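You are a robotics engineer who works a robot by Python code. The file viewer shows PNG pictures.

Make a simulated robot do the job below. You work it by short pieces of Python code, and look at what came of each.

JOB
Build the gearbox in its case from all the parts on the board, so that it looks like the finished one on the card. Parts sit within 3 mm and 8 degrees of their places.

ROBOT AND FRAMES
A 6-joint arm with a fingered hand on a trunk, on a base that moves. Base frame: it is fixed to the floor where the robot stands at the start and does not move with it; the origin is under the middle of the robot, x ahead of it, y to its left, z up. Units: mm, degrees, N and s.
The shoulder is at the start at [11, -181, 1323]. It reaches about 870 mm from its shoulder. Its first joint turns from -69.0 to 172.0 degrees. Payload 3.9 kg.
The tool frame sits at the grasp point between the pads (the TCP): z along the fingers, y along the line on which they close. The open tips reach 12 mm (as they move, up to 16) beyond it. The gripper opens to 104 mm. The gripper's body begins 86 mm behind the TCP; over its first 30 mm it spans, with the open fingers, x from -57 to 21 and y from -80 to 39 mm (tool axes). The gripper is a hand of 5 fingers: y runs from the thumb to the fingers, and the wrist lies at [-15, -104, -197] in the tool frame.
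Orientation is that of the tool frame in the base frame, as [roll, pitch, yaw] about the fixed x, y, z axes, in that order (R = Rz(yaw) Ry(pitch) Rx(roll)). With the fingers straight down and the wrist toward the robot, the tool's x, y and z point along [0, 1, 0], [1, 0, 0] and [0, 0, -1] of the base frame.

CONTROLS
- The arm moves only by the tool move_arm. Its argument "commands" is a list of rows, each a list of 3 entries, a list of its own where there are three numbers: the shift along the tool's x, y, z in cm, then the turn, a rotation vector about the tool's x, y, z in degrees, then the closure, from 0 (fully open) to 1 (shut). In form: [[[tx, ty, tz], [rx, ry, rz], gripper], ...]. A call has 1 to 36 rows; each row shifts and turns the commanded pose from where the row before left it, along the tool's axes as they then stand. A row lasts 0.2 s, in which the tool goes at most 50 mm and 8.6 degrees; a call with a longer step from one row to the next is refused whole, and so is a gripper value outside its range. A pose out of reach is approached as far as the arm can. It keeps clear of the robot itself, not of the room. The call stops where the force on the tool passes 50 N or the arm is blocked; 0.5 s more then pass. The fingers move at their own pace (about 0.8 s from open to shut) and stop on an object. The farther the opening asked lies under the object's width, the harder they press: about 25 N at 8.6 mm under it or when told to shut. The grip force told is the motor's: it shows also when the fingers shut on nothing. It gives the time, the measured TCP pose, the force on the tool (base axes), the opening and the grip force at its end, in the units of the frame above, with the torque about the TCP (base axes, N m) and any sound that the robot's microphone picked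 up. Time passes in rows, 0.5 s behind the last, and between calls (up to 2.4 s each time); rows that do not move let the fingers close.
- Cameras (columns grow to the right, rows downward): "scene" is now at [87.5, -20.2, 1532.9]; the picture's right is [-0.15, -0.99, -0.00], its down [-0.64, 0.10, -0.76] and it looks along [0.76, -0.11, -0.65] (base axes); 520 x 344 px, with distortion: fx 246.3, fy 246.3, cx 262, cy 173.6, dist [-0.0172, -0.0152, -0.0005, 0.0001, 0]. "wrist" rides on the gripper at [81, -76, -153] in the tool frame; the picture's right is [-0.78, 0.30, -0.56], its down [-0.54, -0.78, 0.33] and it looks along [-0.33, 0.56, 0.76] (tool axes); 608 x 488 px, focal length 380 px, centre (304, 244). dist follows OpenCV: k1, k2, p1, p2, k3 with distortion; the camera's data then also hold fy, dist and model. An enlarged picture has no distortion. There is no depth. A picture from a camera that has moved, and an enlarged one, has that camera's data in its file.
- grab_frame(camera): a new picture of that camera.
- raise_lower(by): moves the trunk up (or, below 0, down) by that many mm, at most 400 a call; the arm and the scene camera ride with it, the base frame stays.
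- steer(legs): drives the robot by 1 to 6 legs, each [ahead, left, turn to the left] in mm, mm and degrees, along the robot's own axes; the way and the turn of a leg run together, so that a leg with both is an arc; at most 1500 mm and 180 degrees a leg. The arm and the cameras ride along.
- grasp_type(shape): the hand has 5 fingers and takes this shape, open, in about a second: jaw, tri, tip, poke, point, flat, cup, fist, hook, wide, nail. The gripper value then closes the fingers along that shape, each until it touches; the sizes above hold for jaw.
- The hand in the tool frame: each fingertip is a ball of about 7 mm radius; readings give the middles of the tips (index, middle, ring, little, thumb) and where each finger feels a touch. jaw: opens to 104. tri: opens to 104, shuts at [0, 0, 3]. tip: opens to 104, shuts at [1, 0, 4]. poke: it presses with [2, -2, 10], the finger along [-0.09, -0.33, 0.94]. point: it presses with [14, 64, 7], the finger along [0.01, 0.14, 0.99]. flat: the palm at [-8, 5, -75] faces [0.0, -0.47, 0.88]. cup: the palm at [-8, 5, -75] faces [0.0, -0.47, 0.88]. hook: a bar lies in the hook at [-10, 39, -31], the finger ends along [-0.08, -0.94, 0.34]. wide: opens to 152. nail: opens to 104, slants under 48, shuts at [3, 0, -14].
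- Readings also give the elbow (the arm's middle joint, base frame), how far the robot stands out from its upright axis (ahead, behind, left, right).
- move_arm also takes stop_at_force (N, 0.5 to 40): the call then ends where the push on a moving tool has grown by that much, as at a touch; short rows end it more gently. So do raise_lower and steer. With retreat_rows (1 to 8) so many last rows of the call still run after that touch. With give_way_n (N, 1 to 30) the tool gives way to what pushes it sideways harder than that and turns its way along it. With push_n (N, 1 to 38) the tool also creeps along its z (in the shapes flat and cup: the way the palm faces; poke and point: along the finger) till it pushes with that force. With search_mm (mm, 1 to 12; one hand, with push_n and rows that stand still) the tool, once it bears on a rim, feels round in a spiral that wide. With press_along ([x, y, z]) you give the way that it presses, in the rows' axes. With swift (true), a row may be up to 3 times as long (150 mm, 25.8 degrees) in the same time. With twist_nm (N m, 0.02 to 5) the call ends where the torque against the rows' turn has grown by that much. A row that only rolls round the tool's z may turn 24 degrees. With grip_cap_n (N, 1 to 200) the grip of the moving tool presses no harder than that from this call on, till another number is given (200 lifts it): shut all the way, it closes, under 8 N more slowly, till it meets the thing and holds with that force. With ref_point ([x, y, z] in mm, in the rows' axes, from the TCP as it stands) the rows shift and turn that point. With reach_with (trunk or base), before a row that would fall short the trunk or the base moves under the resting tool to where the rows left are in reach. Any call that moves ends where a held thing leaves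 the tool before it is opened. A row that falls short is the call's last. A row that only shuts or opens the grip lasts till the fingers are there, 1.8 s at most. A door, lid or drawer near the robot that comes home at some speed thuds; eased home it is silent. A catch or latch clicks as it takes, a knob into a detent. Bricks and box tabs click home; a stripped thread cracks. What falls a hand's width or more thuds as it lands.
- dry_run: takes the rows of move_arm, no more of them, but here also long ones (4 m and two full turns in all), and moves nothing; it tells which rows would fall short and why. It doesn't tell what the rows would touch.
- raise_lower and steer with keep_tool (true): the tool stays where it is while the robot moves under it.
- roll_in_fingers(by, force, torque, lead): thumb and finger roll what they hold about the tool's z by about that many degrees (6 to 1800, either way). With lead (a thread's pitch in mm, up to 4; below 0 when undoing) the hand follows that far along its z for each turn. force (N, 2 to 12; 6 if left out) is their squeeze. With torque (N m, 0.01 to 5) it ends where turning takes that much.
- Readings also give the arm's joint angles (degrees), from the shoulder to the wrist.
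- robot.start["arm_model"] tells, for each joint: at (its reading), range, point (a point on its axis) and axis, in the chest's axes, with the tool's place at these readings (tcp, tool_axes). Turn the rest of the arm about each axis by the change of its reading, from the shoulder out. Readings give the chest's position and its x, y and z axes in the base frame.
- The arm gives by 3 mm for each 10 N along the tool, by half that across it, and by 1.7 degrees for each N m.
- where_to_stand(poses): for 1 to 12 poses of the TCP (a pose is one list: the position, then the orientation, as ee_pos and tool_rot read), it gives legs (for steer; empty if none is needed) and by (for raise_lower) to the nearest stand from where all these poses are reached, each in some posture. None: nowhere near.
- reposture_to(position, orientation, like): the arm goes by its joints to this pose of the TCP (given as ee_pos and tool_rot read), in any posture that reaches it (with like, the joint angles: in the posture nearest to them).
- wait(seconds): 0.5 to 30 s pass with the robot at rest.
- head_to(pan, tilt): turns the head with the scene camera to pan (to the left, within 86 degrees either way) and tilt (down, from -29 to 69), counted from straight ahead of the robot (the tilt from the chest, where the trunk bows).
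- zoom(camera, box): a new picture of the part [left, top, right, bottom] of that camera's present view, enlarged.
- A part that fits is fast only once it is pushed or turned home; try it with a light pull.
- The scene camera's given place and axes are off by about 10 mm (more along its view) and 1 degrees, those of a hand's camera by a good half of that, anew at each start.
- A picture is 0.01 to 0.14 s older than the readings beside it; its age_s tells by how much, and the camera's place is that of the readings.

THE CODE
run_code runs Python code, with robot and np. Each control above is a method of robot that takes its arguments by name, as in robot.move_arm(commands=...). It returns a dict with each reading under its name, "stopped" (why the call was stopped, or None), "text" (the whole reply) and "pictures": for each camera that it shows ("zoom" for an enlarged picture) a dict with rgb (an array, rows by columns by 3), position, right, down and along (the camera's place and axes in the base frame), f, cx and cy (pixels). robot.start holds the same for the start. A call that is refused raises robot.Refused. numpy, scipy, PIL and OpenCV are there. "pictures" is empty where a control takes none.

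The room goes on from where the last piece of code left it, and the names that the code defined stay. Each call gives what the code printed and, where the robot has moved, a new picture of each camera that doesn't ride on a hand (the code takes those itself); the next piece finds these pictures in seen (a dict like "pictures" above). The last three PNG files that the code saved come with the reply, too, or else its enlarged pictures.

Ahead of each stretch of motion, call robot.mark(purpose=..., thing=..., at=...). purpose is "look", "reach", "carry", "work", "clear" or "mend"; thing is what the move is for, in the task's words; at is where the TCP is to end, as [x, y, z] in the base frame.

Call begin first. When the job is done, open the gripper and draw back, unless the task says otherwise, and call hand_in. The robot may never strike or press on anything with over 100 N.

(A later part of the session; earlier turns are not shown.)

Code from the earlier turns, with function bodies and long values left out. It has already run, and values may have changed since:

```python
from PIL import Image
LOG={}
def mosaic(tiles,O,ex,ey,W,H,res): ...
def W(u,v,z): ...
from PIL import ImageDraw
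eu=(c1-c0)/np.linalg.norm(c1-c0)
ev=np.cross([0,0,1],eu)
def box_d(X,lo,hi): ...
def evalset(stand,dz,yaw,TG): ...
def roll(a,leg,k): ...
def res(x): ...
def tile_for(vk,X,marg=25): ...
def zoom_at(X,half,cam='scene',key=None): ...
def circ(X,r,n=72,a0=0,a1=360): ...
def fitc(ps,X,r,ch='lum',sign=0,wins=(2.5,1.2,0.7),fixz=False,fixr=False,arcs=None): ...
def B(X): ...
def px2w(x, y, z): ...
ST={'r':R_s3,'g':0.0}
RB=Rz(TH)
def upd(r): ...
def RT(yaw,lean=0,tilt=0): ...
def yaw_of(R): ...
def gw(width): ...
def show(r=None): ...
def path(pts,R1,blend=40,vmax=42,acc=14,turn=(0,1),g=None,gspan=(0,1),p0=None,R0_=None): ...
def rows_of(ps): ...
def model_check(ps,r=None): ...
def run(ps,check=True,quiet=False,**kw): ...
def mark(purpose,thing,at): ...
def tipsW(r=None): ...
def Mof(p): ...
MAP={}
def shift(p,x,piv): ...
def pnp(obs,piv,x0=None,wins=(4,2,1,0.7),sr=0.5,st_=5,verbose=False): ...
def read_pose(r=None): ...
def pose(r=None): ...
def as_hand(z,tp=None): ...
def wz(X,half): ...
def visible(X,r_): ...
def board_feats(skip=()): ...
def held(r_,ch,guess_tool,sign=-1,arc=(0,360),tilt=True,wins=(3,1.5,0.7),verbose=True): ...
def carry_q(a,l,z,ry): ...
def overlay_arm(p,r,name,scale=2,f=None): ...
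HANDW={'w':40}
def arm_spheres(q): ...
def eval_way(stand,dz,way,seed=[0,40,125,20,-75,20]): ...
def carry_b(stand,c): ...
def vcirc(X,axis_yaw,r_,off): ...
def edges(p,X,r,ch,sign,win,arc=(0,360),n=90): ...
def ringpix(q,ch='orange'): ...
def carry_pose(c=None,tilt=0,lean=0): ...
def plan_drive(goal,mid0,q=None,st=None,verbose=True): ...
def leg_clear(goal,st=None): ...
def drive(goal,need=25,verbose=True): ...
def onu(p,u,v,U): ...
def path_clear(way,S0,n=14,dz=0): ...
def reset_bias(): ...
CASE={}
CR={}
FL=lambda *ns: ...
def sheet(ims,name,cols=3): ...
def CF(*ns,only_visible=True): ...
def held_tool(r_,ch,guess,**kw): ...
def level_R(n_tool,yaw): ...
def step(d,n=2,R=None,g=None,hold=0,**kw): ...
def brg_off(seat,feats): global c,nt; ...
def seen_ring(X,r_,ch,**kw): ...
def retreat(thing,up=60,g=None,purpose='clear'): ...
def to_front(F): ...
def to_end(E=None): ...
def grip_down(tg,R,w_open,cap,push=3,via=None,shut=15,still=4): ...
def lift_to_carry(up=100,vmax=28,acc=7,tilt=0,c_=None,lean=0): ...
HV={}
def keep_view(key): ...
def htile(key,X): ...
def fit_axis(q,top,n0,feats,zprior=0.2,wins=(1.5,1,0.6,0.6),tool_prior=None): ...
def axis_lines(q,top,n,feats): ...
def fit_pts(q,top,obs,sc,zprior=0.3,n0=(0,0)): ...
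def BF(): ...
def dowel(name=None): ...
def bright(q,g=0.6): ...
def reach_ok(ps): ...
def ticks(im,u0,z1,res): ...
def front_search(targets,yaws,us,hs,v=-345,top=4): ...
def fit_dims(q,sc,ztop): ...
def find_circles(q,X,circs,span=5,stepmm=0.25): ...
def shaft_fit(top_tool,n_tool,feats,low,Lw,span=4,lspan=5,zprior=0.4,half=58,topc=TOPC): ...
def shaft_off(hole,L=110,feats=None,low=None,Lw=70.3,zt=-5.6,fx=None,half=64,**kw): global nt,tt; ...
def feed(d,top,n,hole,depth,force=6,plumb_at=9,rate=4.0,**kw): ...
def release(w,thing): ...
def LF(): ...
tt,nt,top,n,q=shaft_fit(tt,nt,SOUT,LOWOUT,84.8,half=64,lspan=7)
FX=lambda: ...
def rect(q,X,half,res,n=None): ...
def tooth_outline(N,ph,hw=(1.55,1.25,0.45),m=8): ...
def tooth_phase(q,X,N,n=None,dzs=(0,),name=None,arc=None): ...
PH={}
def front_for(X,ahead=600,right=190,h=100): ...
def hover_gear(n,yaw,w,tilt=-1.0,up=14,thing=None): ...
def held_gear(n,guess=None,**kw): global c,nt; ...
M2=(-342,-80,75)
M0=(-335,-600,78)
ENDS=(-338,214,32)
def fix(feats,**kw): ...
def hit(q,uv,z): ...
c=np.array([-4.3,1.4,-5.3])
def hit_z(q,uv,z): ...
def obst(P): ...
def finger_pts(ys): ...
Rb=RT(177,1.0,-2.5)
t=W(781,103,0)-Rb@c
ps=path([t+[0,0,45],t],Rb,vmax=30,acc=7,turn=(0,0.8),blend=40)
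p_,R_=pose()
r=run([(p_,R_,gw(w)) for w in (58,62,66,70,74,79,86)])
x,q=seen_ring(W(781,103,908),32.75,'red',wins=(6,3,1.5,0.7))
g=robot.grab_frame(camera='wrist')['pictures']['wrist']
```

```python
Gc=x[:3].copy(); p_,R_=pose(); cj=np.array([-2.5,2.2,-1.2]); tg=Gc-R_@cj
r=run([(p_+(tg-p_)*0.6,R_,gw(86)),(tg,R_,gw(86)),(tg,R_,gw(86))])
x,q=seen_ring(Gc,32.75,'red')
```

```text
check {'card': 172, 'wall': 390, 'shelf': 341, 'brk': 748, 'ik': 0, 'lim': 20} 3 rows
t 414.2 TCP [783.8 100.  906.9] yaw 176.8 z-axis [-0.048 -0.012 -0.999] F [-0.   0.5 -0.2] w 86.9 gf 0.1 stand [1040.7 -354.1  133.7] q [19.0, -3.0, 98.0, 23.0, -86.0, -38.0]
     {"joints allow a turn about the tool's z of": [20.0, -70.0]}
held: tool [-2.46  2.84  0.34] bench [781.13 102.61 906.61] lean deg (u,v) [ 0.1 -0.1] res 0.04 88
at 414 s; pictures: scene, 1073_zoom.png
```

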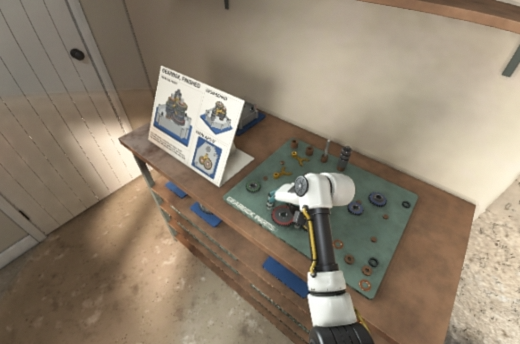

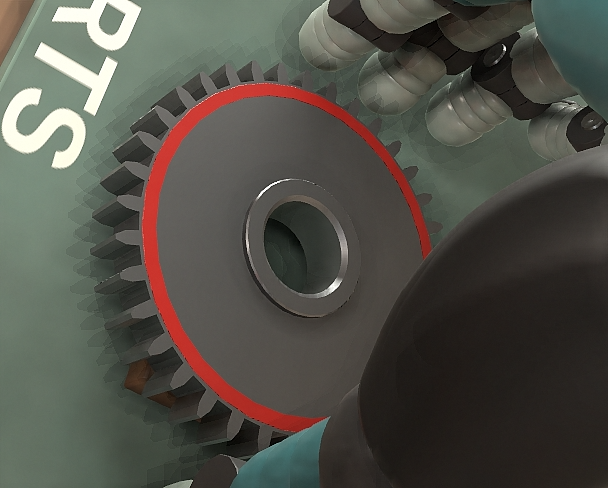

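```python
Gc=x[:3].copy(); Rb=RT(176.8,1.0,-1.7); tg=Gc-Rb@np.array([-2.5,2.5,-1.3])
r=run([(tg,Rb,gw(86))]*2)
x,q=seen_ring(Gc,32.75,'red'); p_,R_=pose(); cc=R_.T@(x[:3]-p_)
if -2.3<cc[2]<-0.4:
    r=run([(p_,R_,gw(52))],grip_cap_n=15); print(r['fingertips']); c=cc; q=held_gear('red')
```

```text
check {'card': 173, 'wall': 392, 'shelf': 341, 'brk': 748, 'ik': 0, 'lim': 20} 2 rows
t 414.8 TCP [782.8  98.6 904.8] yaw 177.0 z-axis [-0.024 -0.019 -1.   ] F [-0.1  0.8 -1. ] w 86.9 gf 0.0 stand [1040.7 -354.1  133.7] q [19.0, -4.0, 97.0, 22.0, -87.0, -38.0]
     {"joints allow a turn about the tool's z of": [10.0, -70.0]}
held: tool [-3.26  2.37 -2.54] bench [780.68 102.02 907.28] lean deg (u,v) [0.1 0.1] res 0.03 85
at 415 s; pictures: scene, 1077_zoom.png
```

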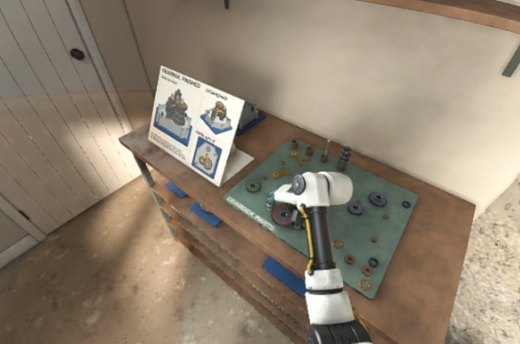

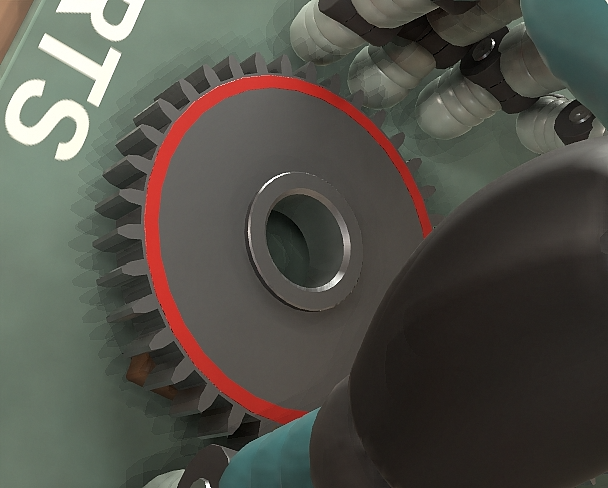

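```python
r=run([(p_,R_,gw(52))],grip_cap_n=15); print(r['fingertips']); c=cc; q=held_gear('red')
def depths():
    o=[]
    for tp in ST['r'].get('touch',[]) or []:
        if tp: d=np.array(tp)-(c+[0.8,-1.4,-1.9]); h=d@nt; o.append((round(-h,1),round(np.linalg.norm(d-h*nt),1)))
        else: o.append(None)
    print('touch depth/radius',[(float(a[0]),float(a[1])) if a else None for a in o],'tilt in tool',np.degrees(nt[:2]).round(1))
depths()
```

```text
check {'card': 172, 'wall': 393, 'shelf': 341, 'brk': 748, 'ik': 0, 'lim': 19} 1 rows
t 416.0 TCP [783.1  98.4 904.6] yaw 177.1 z-axis [-0.024 -0.019 -1.   ] F [-0.2 -0.5  0.1] w 69.0 gf 14.4 stand [1040.7 -354.1  133.7] q [19.0, -4.0, 97.0, 22.0, -87.0, -38.0]
     {'mean force': [-0.05, -0.12, 0.1], 'touch': [[5.6, 37.6, 3.7], [-10.7, 36.4, 3.7], [-22.8, 32.9, -0.6], None, [0.1, -36.7, 2.9]], "joints allow a turn about the tool's z of": [10.0, -70.0]}
[[5.8, 41.5, 3.7], [-12.0, 42.0, 3.4], [-27.7, 35.8, -0.9], [-43.4, 36.6, -12.0], [0.7, -41.6, 3.1]]
held: tool [-3.81  2.09 -2.81] bench [781.29 102.35 907.33] lean deg (u,v) [0.1 0.1] res 0.04 82
touch depth/radius [(7.5, 38.1), (7.8, 36.7), (3.8, 37.8), None, (8.3, 37.4)] tilt in tool [1.1 1.2]
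at 416 s; pictures: scene, 1081_zoom.png
```

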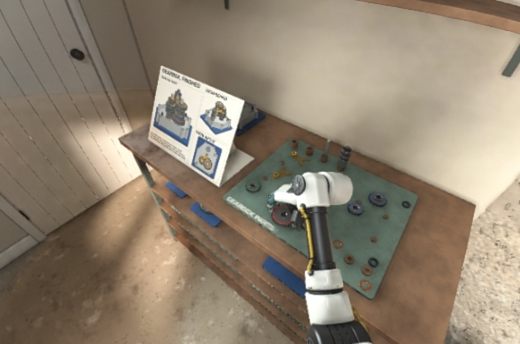

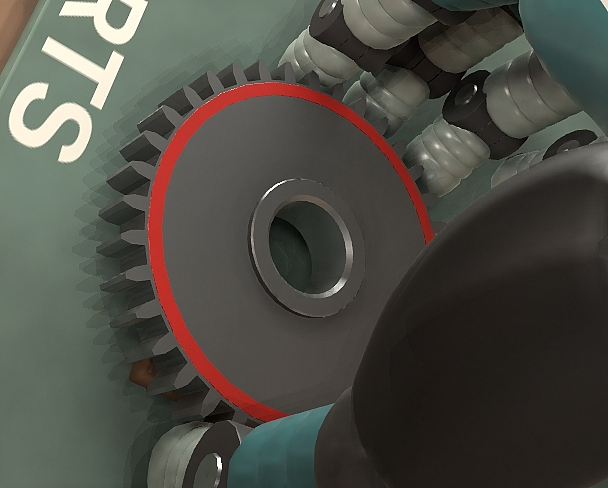

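```python
mark('carry','red gear',W(316.9,396.7,945))
r=lift_to_carry(up=70,tilt=-1.3,lean=1.1,vmax=26,acc=7); q=held_gear('red'); depths(); print(r['fingertips'])
print(leg_clear(M0)[0])
```

```text
check {'card': 173, 'wall': 314, 'shelf': 254, 'brk': 693, 'ik': 0, 'lim': 14} 12 rows
t 418.9 TCP [ 808.9  170.1 1058.4] yaw 123.6 z-axis [-0.027  0.009 -1.   ] F [ 1.  -0.2 -4. ] w 68.9 gf 14.6 stand [1040.7 -354.1  133.7] q [31.0, -10.0, 104.0, -15.0, -96.0, 5.0]
     {'touch': [[4.9, 37.0, 3.9], [-11.5, 36.4, 3.1], [-23.6, 30.7, 1.3], None, [0.1, -37.6, 2.5]], "joints allow a turn about the tool's z of": [10.0, -90.0]}
held: tool [-4.01  1.87 -1.8 ] bench [ 811.3   173.84 1060.13] lean deg (u,v) [ 0.4 -0.4] res 0.04 82
touch depth/radius [(7.0, 37.5), (6.5, 36.9), (4.9, 36.5), None, (6.6, 38.1)] tilt in tool [0.9 0.7]
[[5.8, 41.5, 3.7], [-10.9, 42.5, 3.8], [-27.8, 34.6, 0.8], [-43.4, 36.6, -12.0], [0.7, -41.6, 3.1]]
{'card': 98, 'wall': 309, 'brk': 592, 'shelf': 251, 'base': 70, 'basewall': 69, 'shafts': 170}
at 419 s; pictures: scene, 1085_zoom.png
```

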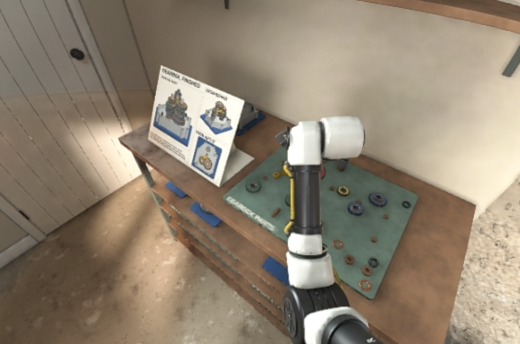

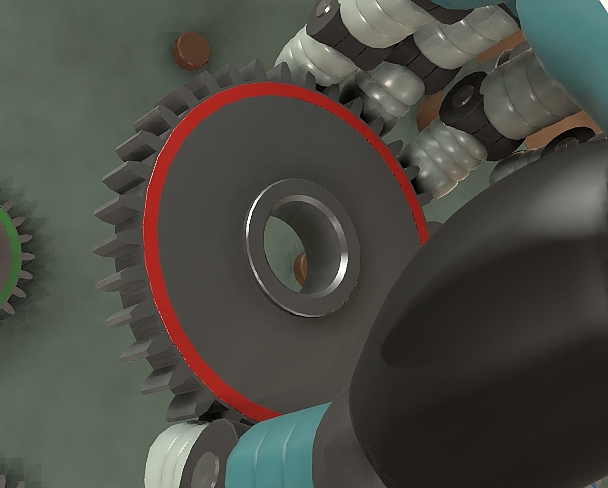

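```python
q=held_gear('red'); c0_=c.copy(); n0_=nt.copy(); t0=upd(robot.grab_frame(camera='wrist')).get('time_s') if False else None
r=upd(robot.wait(seconds=2)); show(); q=held_gear('red'); depths(); print((c-c0_).round(2),np.degrees(nt-n0_).round(2))
```

```text
held: tool [-4.01  1.86 -1.81] bench [ 811.31  173.83 1060.14] lean deg (u,v) [ 0.3 -0.4] res 0.04 82
t 420.9 TCP [ 808.8  170.4 1058.6] yaw 123.7 z-axis [-0.027  0.009 -1.   ] F [ 0.4  0.4 -2.4] w 68.9 gf 15.2 stand [1040.7 -354.1  133.7] q [31.0, -10.0, 104.0, -15.0, -96.0, 5.0]
     {'mean force': [0.08, -0.1, -3.12], 'touch': [[4.9, 37.2, 3.8], [-10.4, 36.8, 4.1], [-23.2, 30.2, -0.4], None, [-0.3, -37.1, 2.1]]}
held: tool [-3.74  1.81 -1.91] bench [ 810.95  174.02 1060.44] lean deg (u,v) [-0.8 -1.2] res 0.04 82
touch depth/radius [(6.8, 37.8), (7.7, 37.2), (3.8, 36.0), None, (6.3, 37.5)] tilt in tool [2.3 0.8]
[ 0.27 -0.04 -0.1 ] [ 1.36 -0.    0.04]
at 421 s; pictures: scene, 1087_zoom.png, 1089_zoom.png
```

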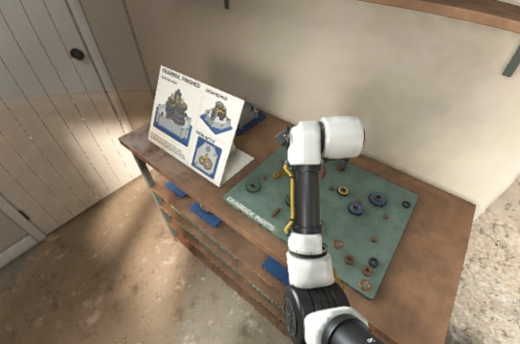

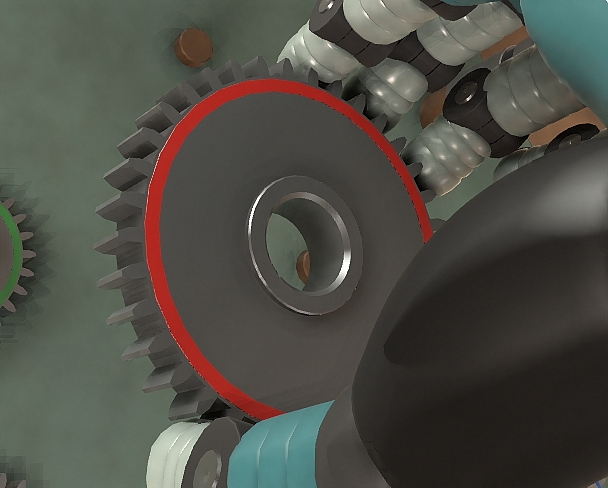

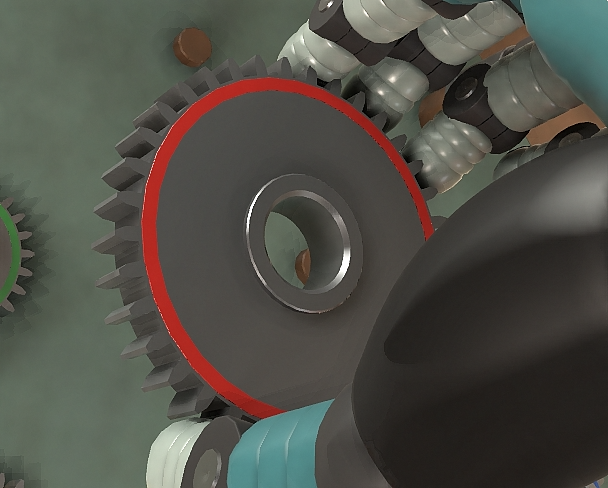

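```python
c0_=c.copy(); n0_=nt.copy(); print(ST['r']['fingertips'])
r=upd(robot.wait(seconds=2)); show(); q=held_gear('red'); depths(); print((c-c0_).round(2),np.degrees(nt-n0_).round(2)); print(r['fingertips'])
```

```text
[[5.8, 41.5, 3.7], [-10.9, 42.5, 3.8], [-26.5, 35.4, 0.1], [-43.4, 36.6, -12.0], [0.7, -41.6, 3.1]]
t 422.9 TCP [ 808.8  170.4 1058.6] yaw 123.7 z-axis [-0.027  0.009 -1.   ] F [ 0.6 -0.3 -4.1] w 68.9 gf 15.2 stand [1040.7 -354.1  133.7] q [31.0, -10.0, 104.0, -15.0, -96.0, 5.0]
     {'mean force': [-0.13, 0.03, -3.29], 'touch': [[5.2, 37.1, 4.1], [-10.8, 36.6, 3.8], [-23.3, 31.5, -0.2], None, [0.2, -37.0, 3.5]]}
held: tool [-3.77  1.85 -1.83] bench [ 810.95  174.06 1060.36] lean deg (u,v) [-0.8 -1.2] res 0.04 82
touch depth/radius [(7.0, 37.7), (7.4, 37.0), (4.0, 37.1), None, (7.6, 37.5)] tilt in tool [2.4 0.7]
[-0.03  0.03  0.08] [ 0.02 -0.05 -0.  ]
[[5.8, 41.5, 3.7], [-10.9, 42.5, 3.8], [-26.5, 35.4, 0.1], [-43.4, 36.6, -12.0], [0.7, -41.6, 3.1]]
at 423 s; pictures: scene, 1092_zoom.png
```

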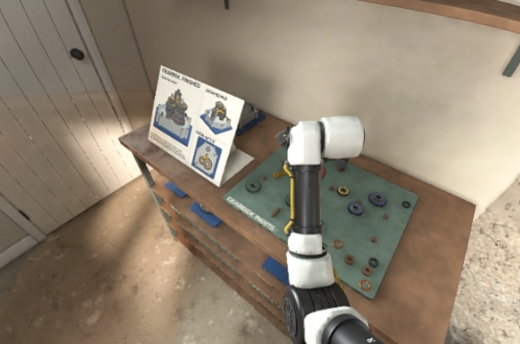

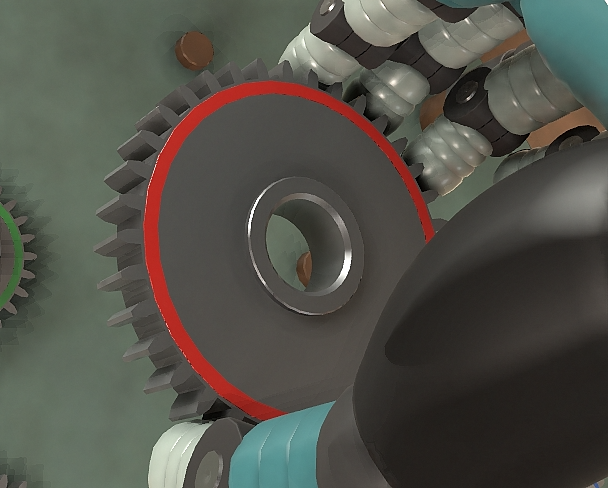

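```python
HANDW['w']=72
for st in [(-338,214,32),(-338,230,32),(-338,200,32),(-338,214,36),(-338,240,30)]:
    print(st,[ (y,evalset(st,0,y,[(316,396,1030),(316,396,990),(316,396,938)])[0]) if evalset(st,0,y,[(316,396,1030),(316,396,990),(316,396,938)]) else (y,None) for y in (25,30,35,40,45)])
print(evalset((-338,214,32),0,35,[(316,396,1030),(316,396,990),(316,396,938)]))
def carry_legs(goals,check=None,need=26):
    for g_ in goals:
        r=drive(g_,need=need)
        if r['stopped'] and 'cut' not in str(r['stopped']): print('STOP',r['stopped']); return False
        if check is not None and not check(): print('CHECK FAILED'); return False
    reset_bias(); return True
def gear_ok(n):
    def f():
        held_gear(n); depths(); t=ST['r'].get('touch') or [None]*5
        return t[4] is not None and (t[0] is not None or t[1] is not None) and c[2]<2.5
    return f
ok=carry_legs([M0,M2,ENDS],gear_ok('red')); print(ok); show()
```

```text
(-338, 214, 32) [(25, 46), (30, 38), (35, 30), (40, 22), (45, 14)]
(-338, 230, 32) [(25, 49), (30, 41), (35, 33), (40, 25), (45, 16)]
(-338, 200, 32) [(25, 43), (30, 36), (35, 28), (40, 20), (45, 12)]
(-338, 214, 36) [(25, 41), (30, 33), (35, 25), (40, 17), (45, 9)]
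(-338, 240, 30) [(25, 53), (30, 45), (35, 37), (40, 29), (45, 20)]
(30, 19, {'card': 30, 'wall': 104, 'shelf': 129, 'brk': 111}, [45.0, -4.0, 74.0, -2.0, -82.0, -1.0])
drove [145.0, 1446.9, -55.71] -> [142.3, 1482.8, -54.9] stand [-367.3 -622.2   78.8] clear {'card': 97, 'wall': 309, 'brk': 592, 'shelf': 251, 'base': 70, 'basewall': 69, 'shafts': 170} t 430.8  {'cut short': 'leg 1'} gf 14.9
held: tool [-3.28  1.55 -2.33] bench [ -60.57 -129.39 1059.56] lean deg (u,v) [ 0.3 -0.7] res 0.04 82
touch depth/radius [(7.0, 38.5), (8.0, 38.0), (4.5, 36.7), None, (7.5, 37.8)] tilt in tool [0.3 0.8]
drove [533.9, 98.2, -3.81] -> [551.2, 95.6, -3.2] stand [-338.4  -63.5   75.6] clear {'card': 80, 'wall': 85, 'brk': 169, 'shelf': 115, 'base': 67, 'basewall': 37, 'shafts': 556} t 435.2  {} gf 15.3
held: tool [-4.06  1.75 -2.11] bench [  -7.94  410.46 1060.13] lean deg (u,v) [ 0.5 -0.8] res 0.03 82
touch depth/radius [(7.5, 38.2), (7.1, 37.6), (3.8, 37.3), None, (7.5, 36.5)] tilt in tool [0.1 0.9]
drove [229.7, 167.5, -43.61] -> [222.2, 164.4, -43.5] stand [-340.1  206.3   32.1] clear {'card': 47, 'wall': 66, 'brk': 120, 'shelf': 104, 'base': 54, 'basewall': 39, 'shafts': 313} t 437.7  {} gf 14.6
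held: tool [-3.63  2.02 -1.92] bench [ 236.94  325.53 1060.35] lean deg (u,v) [-0.1 -1.2] res 0.04 83
touch depth/radius [(7.6, 37.5), (7.5, 37.4), (3.9, 37.2), None, (7.1, 37.8)] tilt in tool [0.  0.9]
True
t 437.7 TCP [ 228.3  330.7 1059.6] yaw 22.1 z-axis [ 0.014  0.026 -1.   ] F [ 0.4 -0.  -2.6] w 66.7 gf 14.6 stand [-340.1  206.3   32.1] q [31.0, -10.0, 104.0, -15.0, -97.0, 5.0]
     {'touch': [[5.9, 37.0, 4.4], [-10.0, 37.2, 4.2], [-22.9, 31.9, 0.6], None, [0.5, -37.1, 2.7]]}
at 438 s; pictures: scene, 1095_zoom.png, 1097_zoom.png, 1099_zoom.png
```

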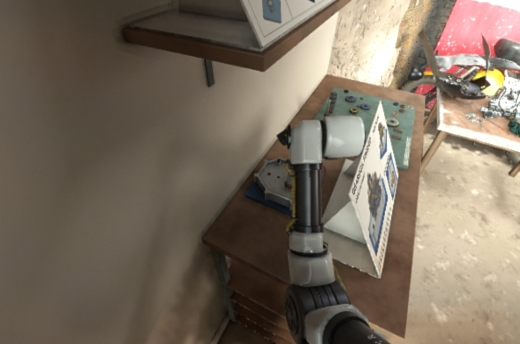

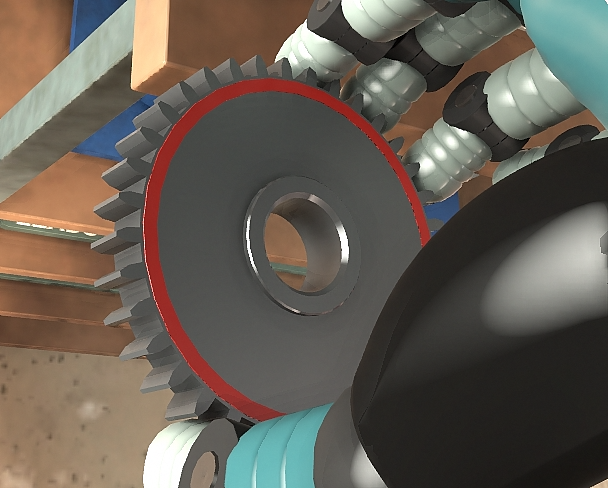

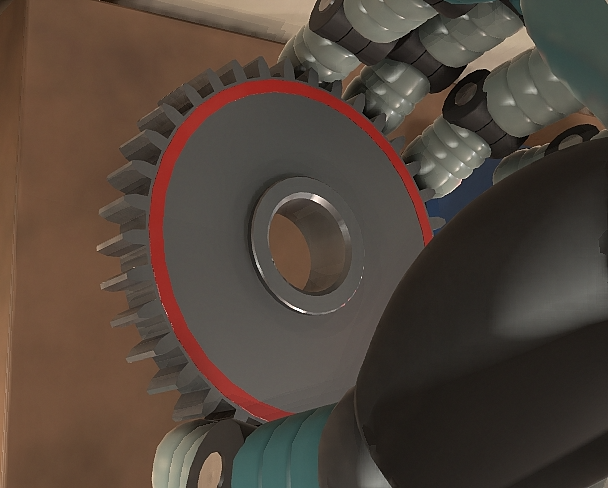

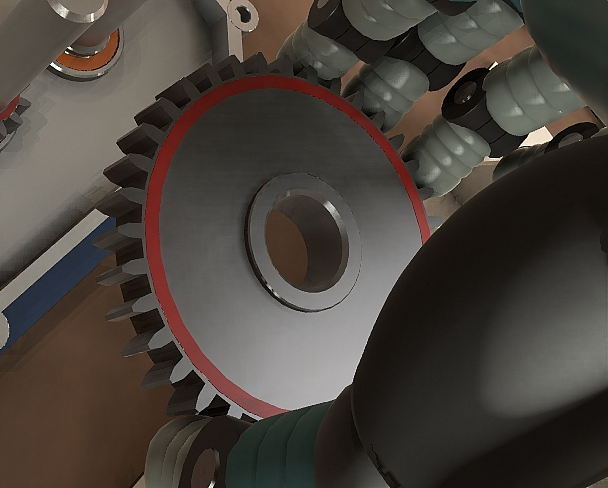

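```python
def TFs(*ns): return [(CASE[n],CR.get(n,7.0),'lum',0,(0,360)) for n in ns]
try: print(TF)
except Exception as e: print(e)
e=fix(CF('rod','drum','r7','r8','r6','r5','r1')); show()
q=as_hand(dict(robot.grab_frame(camera='wrist')['pictures']['wrist']))
Image.fromarray(bright(q,0.7)['rgb']).resize((1216,976),Image.BICUBIC).save('w.png')
keep_view('c1')
im=Image.fromarray(bright(dict(rgb=mosaic(HV['c1'],W(190,530,930),eu,-ev,220,220,4)),0.7)['rgb']); d=ImageDraw.Draw(im)
for u in range(200,411,20): d.line([((u-190)*4,0),((u-190)*4,8)],fill=(255,0,0)); d.text(((u-190)*4,8),str(u),fill=(255,255,0))
for vv in range(320,531,20): d.line([(0,(530-vv)*4),(8,(530-vv)*4)],fill=(255,0,0)); d.text((10,(530-vv)*4-5),str(vv),fill=(255,255,0))
x0,y0=(316.9-190)*4,(530-396.7)*4
for rr in (38,50): d.ellipse([x0-rr*4,y0-rr*4,x0+rr*4,y0+rr*4],outline=(0,255,0))
im.save('a.png')
qg=held_gear('red'); p_,R_=pose(); ph,dz,sc=tooth_phase(qg,p_+R_@c,36,n=R_@nt,name='t1',arc=(60,200)); print('held phase',ph,sc,'yaw',yaw_of(R_))
X=W(266.9,396.6,937.1); qp=wz(X,20); pp=tooth_phase(qp,X,14,name='t2'); print('pinion',pp,PH)
sheet([LOG['t1'],LOG['t2']],'b.png',2)
```

```text
name 'TF' is not defined
fix(7): true TCP [ 231.28  330.96 1058.72] yaw 22.25 z-axis [ 0.016  0.023 -1.   ] bias [-0.5 -1.7  0.4] [-0.17 -0.11  0.16] res 0.04
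t 437.7 TCP [ 231.3  331.  1058.7] yaw 22.3 z-axis [ 0.016  0.023 -1.   ] F [ 0.4 -0.  -2.6] w 66.7 gf 14.6 stand [-340.1  206.3   32.1] q [31.0, -10.0, 104.0, -15.0, -97.0, 5.0]
     {'touch': [[5.9, 37.0, 4.4], [-10.0, 37.2, 4.2], [-22.9, 31.9, 0.6], None, [0.5, -37.1, 2.7]]}
held: tool [-3.61  2.01 -1.95] bench [ 234.48  328.33 1060.66] lean deg (u,v) [-0.1 -1. ] res 0.04 83
held phase 8.666666666666666 0.6575153605501465 yaw 22.2525290497844
pinion (np.float64(0.7501688976665752), 0, np.float64(0.3188147932239621)) {'pinion': np.float64(0.766819101873566), 'red0': np.float64(2.6666666666666665)}
at 438 s; pictures: w.png, a.png, b.png
```

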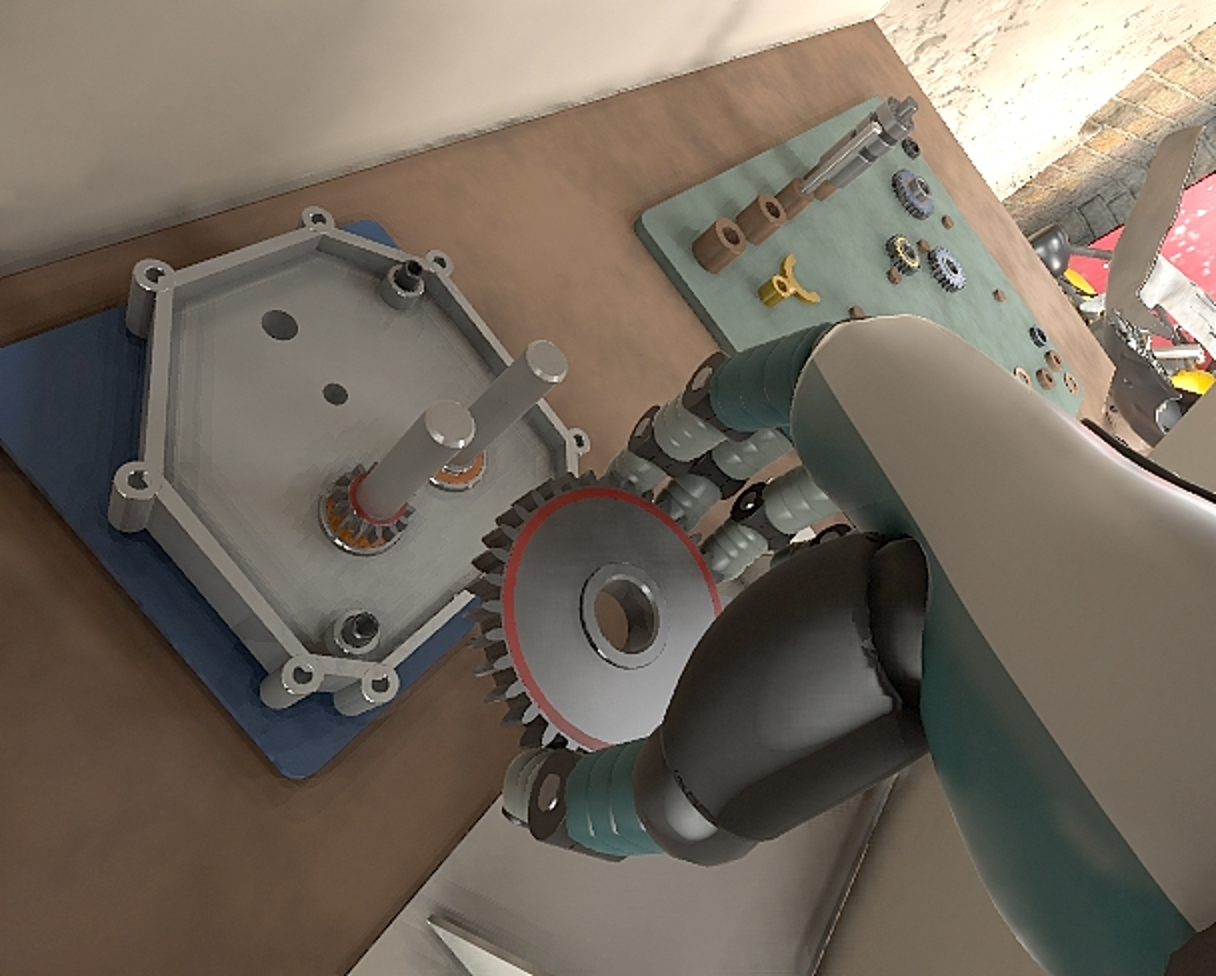

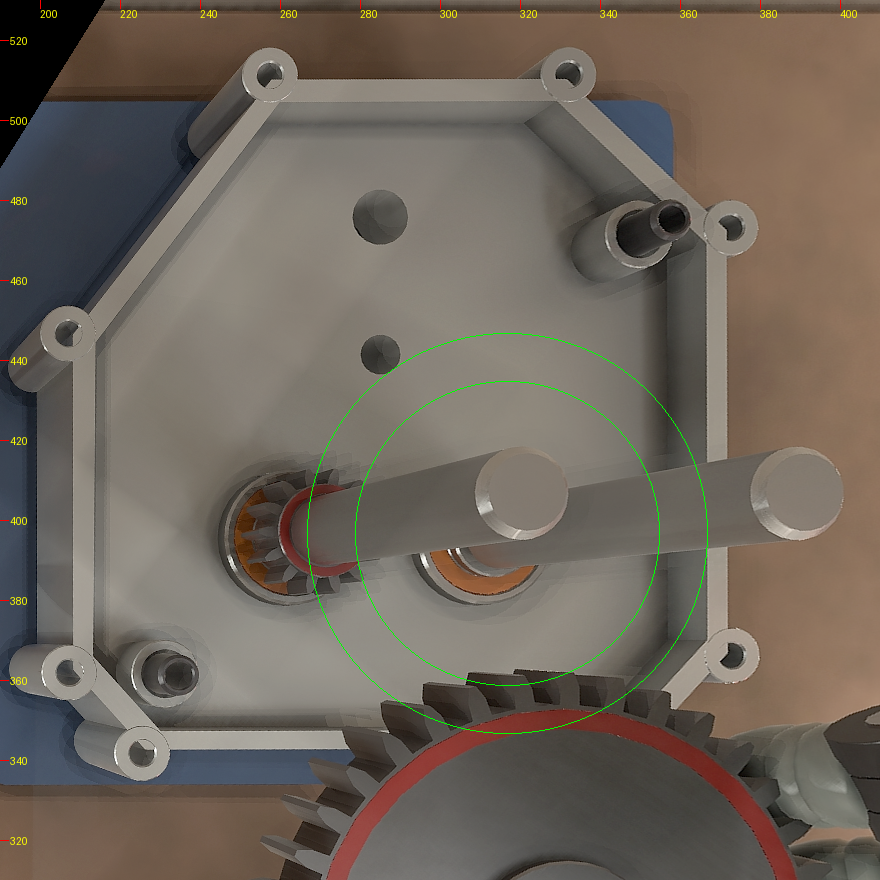

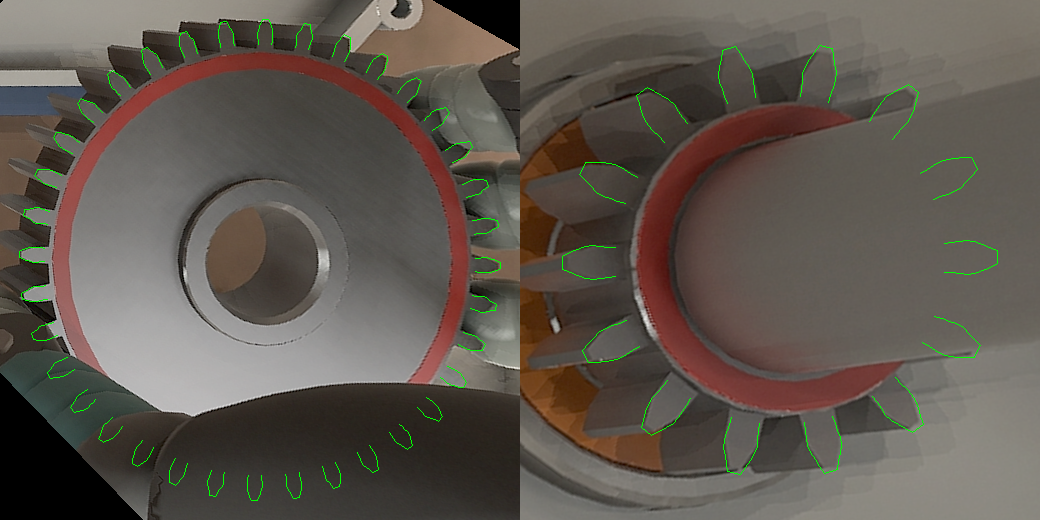

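```python
for n in ('topL','topR'):
    f=fitc([wz(CASE[n],14)],CASE[n],6.9,'lum',0,wins=(0.9,0.6),fixz=True); print(n,B(f[0]).round(2),f[1:])
def mesh_yaw(ph_now,yaw_now,ph_need,pitch,near):
    y=yaw_now+ph_need-ph_now; return y+pitch*round((near-y)/pitch)
def need_phase(phA,NA,NB):
    """left gear A (phase from +u) -> phase of right gear B"""
    pa=360/NA; al=(phA+pa/2)%pa-pa/2; pb=360/NB
    return (180-al*NA/NB+pb/2)%pb
yw=mesh_yaw(ph,yaw_of(R_),need_phase(0.76,14,36),10,38); print(need_phase(0.76,14,36),yw)
Rl=level_R(nt,yw); G=CASE['topR']+[0,0,11.3+5]; tg=G-Rl@c
mark('carry','red gear',W(316.9,396.7,942)-Rl@c)
ps=path([tg+[0,0,22]+RB@[-8,-8,0],tg],Rl,vmax=26,acc=8,blend=30,turn=(0,0.8))
print([B(p).round().tolist() for p,_,_ in ps])
r=run(ps)
e=fix(CF('rod','drum','r7','r8','r6','r5','r1')); qg=held_gear('red'); depths()
p_,R_=pose(); ph,dz,sc=tooth_phase(qg,p_+R_@c,36,n=R_@nt,name='t1',arc=(70,210)); print('held phase',ph,sc,'yaw',yaw_of(R_))
g=robot.grab_frame(camera='wrist')['pictures']['wrist']
Image.fromarray(bright(g,0.7)['rgb']).resize((1216,976),Image.BICUBIC).save('w.png')
```

```text
topL [ 267.06  396.61 1008.4 ] (np.float64(6.978937832536912), 0.12835264656653056, [50])
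topR [ 316.63  396.64 1008.4 ] (np.float64(6.974573380664466), 0.06372640924802209, [57])
4.704444444444448 38.29030682756218
[[237.0, 336.0, 1058.0], [249.0, 345.0, 1055.0], [267.0, 359.0, 1052.0], [286.0, 375.0, 1048.0], [302.0, 389.0, 1040.0], [310.0, 396.0, 1029.0], [313.0, 398.0, 1023.0]]
check {'card': 30, 'wall': 99, 'shelf': 109, 'brk': 115, 'ik': 0, 'lim': 15} 7 rows
t 439.5 TCP [ 311.4  399.5 1022.3] yaw 38.6 z-axis [ 0.01  0.01 -1.  ] F [-0.2  0.5 -3.3] w 66.7 gf 14.8 stand [-340.1  206.3   32.1] q [43.0, -4.0, 75.0, -1.0, -81.0, -4.0]
     {'touch': [[5.9, 36.8, 4.7], [-10.8, 36.2, 4.6], [-23.2, 32.5, 0.8], None, [-0.2, -36.3, 3.4]], "joints allow a turn about the tool's z of": [90.0, -70.0]}
fix(6): true TCP [ 312.14  398.32 1021.92] yaw 38.32 z-axis [ 0.012  0.01  -1.   ] bias [ 0.2 -2.9  0. ] [-0.16 -0.23 -0.09] res 0.03
held: tool [-3.65  2.13 -1.52] bench [ 316.05  396.76 1023.47] lean deg (u,v) [-0.3 -0.1] res 0.04 83
touch depth/radius [(7.7, 37.2), (7.6, 36.4), (3.9, 37.8), None, (7.2, 37.0)] tilt in tool [0.1 0.6]
held phase 4.888888888888888 0.7700272050438235 yaw 38.324543498229964
at 440 s; pictures: scene, w.png
```

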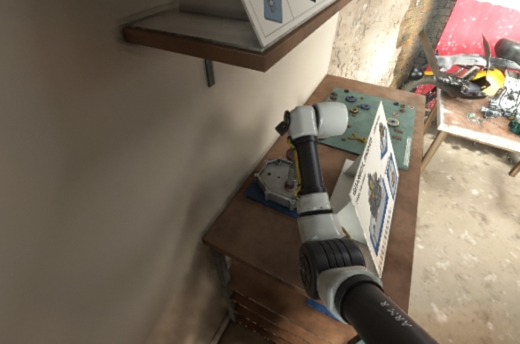

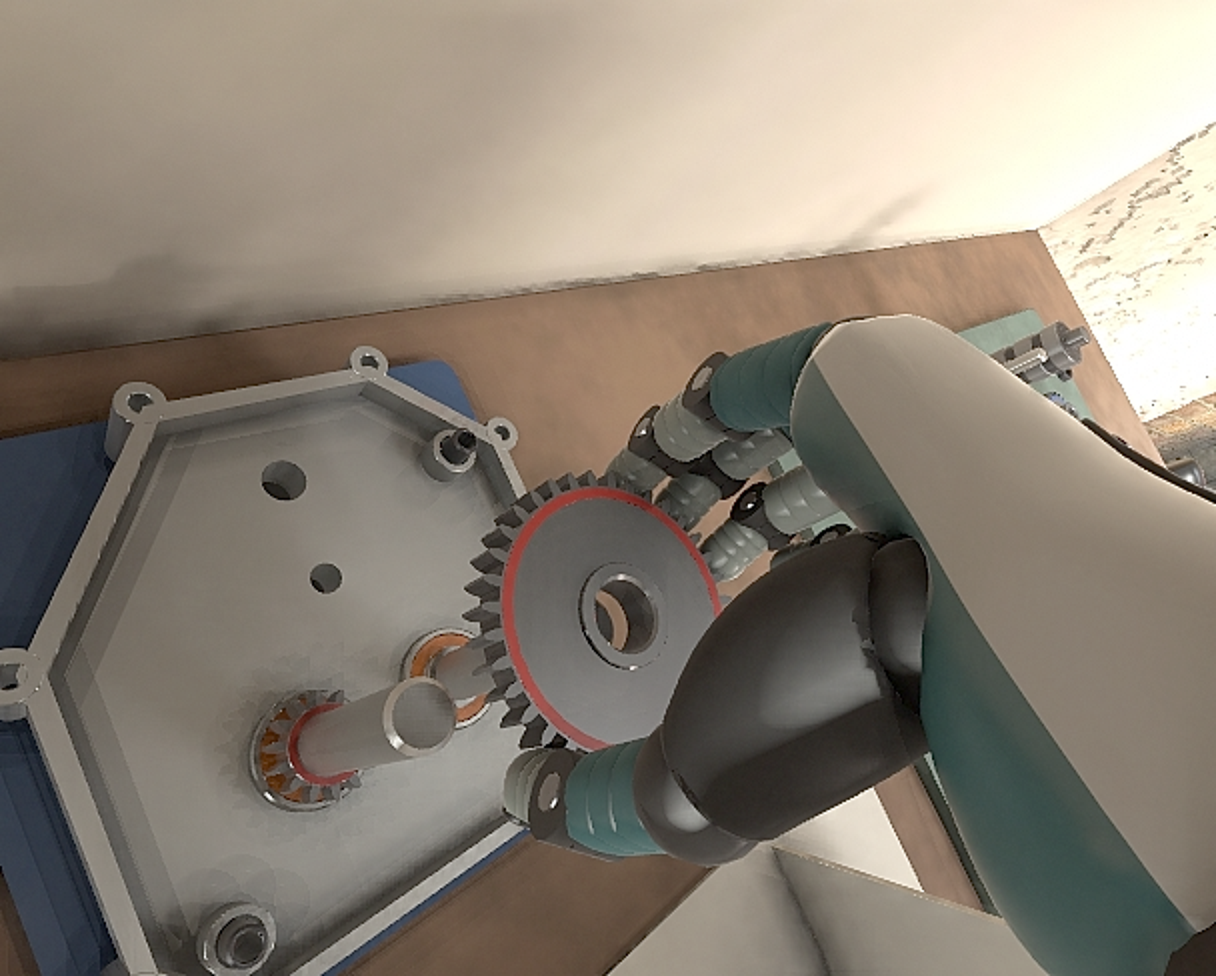

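```python
def gear_to(G,yaw=None,n=None,vmax=5,**kw):
    p_,R_=pose(); Rl=level_R(nt,yaw_of(R_) if yaw is None else yaw); tg=np.array(G)-Rl@c
    return Rl,tg
p_,R_=pose(); Rl,tg=gear_to(W(316.7,396.65,1000),38.2)
ps=[(np.r_[tg[:2],p_[2]-1.5],Rl,ST['g'])]+[(np.r_[tg[:2],z],Rl,ST['g']) for z in np.linspace(p_[2]-4,tg[2],5)]
r=run(ps,stop_at_force=3)
e=fix(CF('rod','drum','r7','r8','r6','r5','r1')); qg=held_gear('red'); depths()
```

```text
check {'card': 31, 'wall': 99, 'shelf': 138, 'brk': 120, 'ik': 0, 'lim': 19} 6 rows
t 441.1 TCP [313.7 399.4 997.4] yaw 38.3 z-axis [ 0.013  0.011 -1.   ] F [-0.4 -0.5 -3. ] w 66.0 gf 15.6 stand [-340.1  206.3   32.1] q [42.0, -5.0, 73.0, -1.0, -77.0, -4.0]
     {'touch': [[4.8, 37.0, 3.9], [-11.5, 37.5, 4.5], [-24.0, 30.9, -0.2], None, [-0.3, -37.0, 2.8]], "joints allow a turn about the tool's z of": [90.0, -60.0]}
fix(5): true TCP [313.61 400.44 998.25] yaw 38.33 z-axis [ 0.011  0.011 -1.   ] bias [ 0.1 -1.9  0.9] [-0.18 -0.12 -0.08] res 0.03
held: tool [-3.76  1.86 -1.66] bench [317.38 398.63 999.94] lean deg (u,v) [-1.1  1.1] res 0.04 83
touch depth/radius [(6.8, 37.5), (7.9, 38.1), (3.6, 37.0), None, (6.7, 37.5)] tilt in tool [1.6 0.7]
at 442 s; pictures: scene, 1149_zoom.png, 1150_zoom.png, 1151_zoom.png
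```

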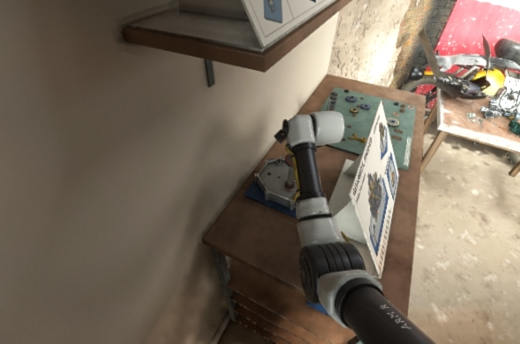

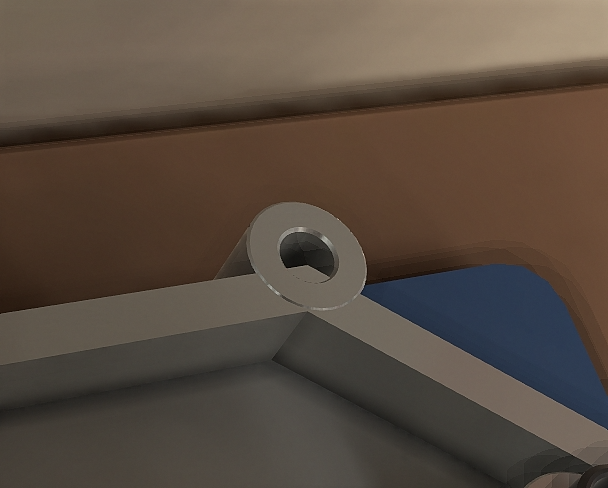

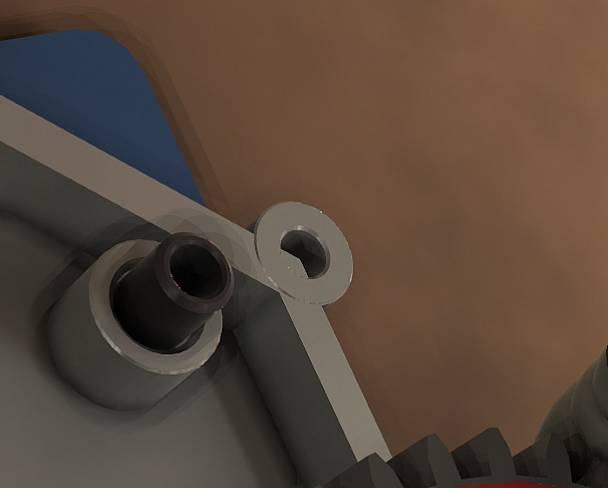

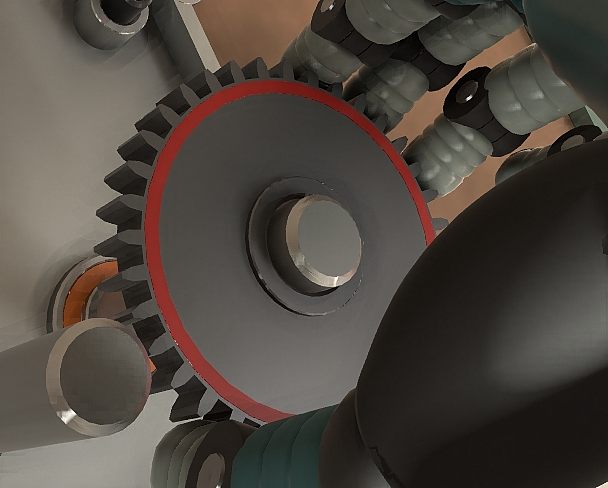

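```python
def slide_to(G,yaw,f=3,dz=6):
    p_,R_=pose(); Rl,tg=gear_to(G,yaw); n=max(2,int(np.ceil((p_[2]-tg[2])/dz)))
    ps=[(np.r_[tg[:2],z],Rl,ST['g']) for z in np.linspace(p_[2],tg[2],n+1)[1:]]
    return run(ps,stop_at_force=f)
r=slide_to(W(316.8,396.7,952),38.2)
e=fix(CF('rod','drum','r7','r8','r6','r5','r1')); qg=held_gear('red'); depths()
p_,R_=pose(); ph,dz,sc=tooth_phase(qg,p_+R_@c,36,n=R_@nt,name='t1',arc=(70,210)); print('held phase',ph,sc,'yaw',yaw_of(R_))
g=robot.grab_frame(camera='wrist')['pictures']['wrist']
Image.fromarray(bright(g,0.6)['rgb']).resize((1216,976),Image.BICUBIC).save('w.png')
X=W(266.9,396.6,937.1); qp=wz(X,20); pp=tooth_phase(qp,X,14,name='t2',arc=(60,260)); print('pinion',pp)
sheet([LOG['t1'],LOG['t2']],'b.png',2)
```

```text
check {'card': 28, 'wall': 99, 'shelf': 165, 'brk': 135, 'ik': 0, 'lim': 20} 8 rows
t 444.5 TCP [312.7 396.4 950.6] yaw 38.2 z-axis [-0.01   0.021 -1.   ] F [ 1.   0.5 -3.1] w 68.8 gf 15.0 stand [-340.1  206.3   32.1] q [40.0, -4.0, 69.0, 1.0, -71.0, -4.0]
     {'touch': [[5.7, 36.6, 4.4], [-11.3, 37.1, 3.8], [-23.6, 33.1, 0.1], None, [-0.2, -37.0, 4.0]], "joints allow a turn about the tool's z of": [80.0, -60.0]}
fix(4): true TCP [312.1  396.94 950.41] yaw 38.29 z-axis [-0.011  0.02  -1.   ] bias [-0.5 -1.4  0.7] [-0.23 -0.08 -0.02] res 0.03
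held: tool [-3.72  1.97 -1.27] bench [315.97 395.21 951.61] lean deg (u,v) [ 0.2 -0. ] res 0.04 59
touch depth/radius [(7.1, 37.1), (6.9, 37.5), (3.4, 38.5), None, (7.4, 37.6)] tilt in tool [1.1 0.4]
held phase 4.777777777777778 0.4671678682167791 yaw 38.28692833070946
pinion (np.float64(0.09811444738152275), 0, np.float64(0.2388430424086631))
at 445 s; pictures: scene, w.png, b.png
```

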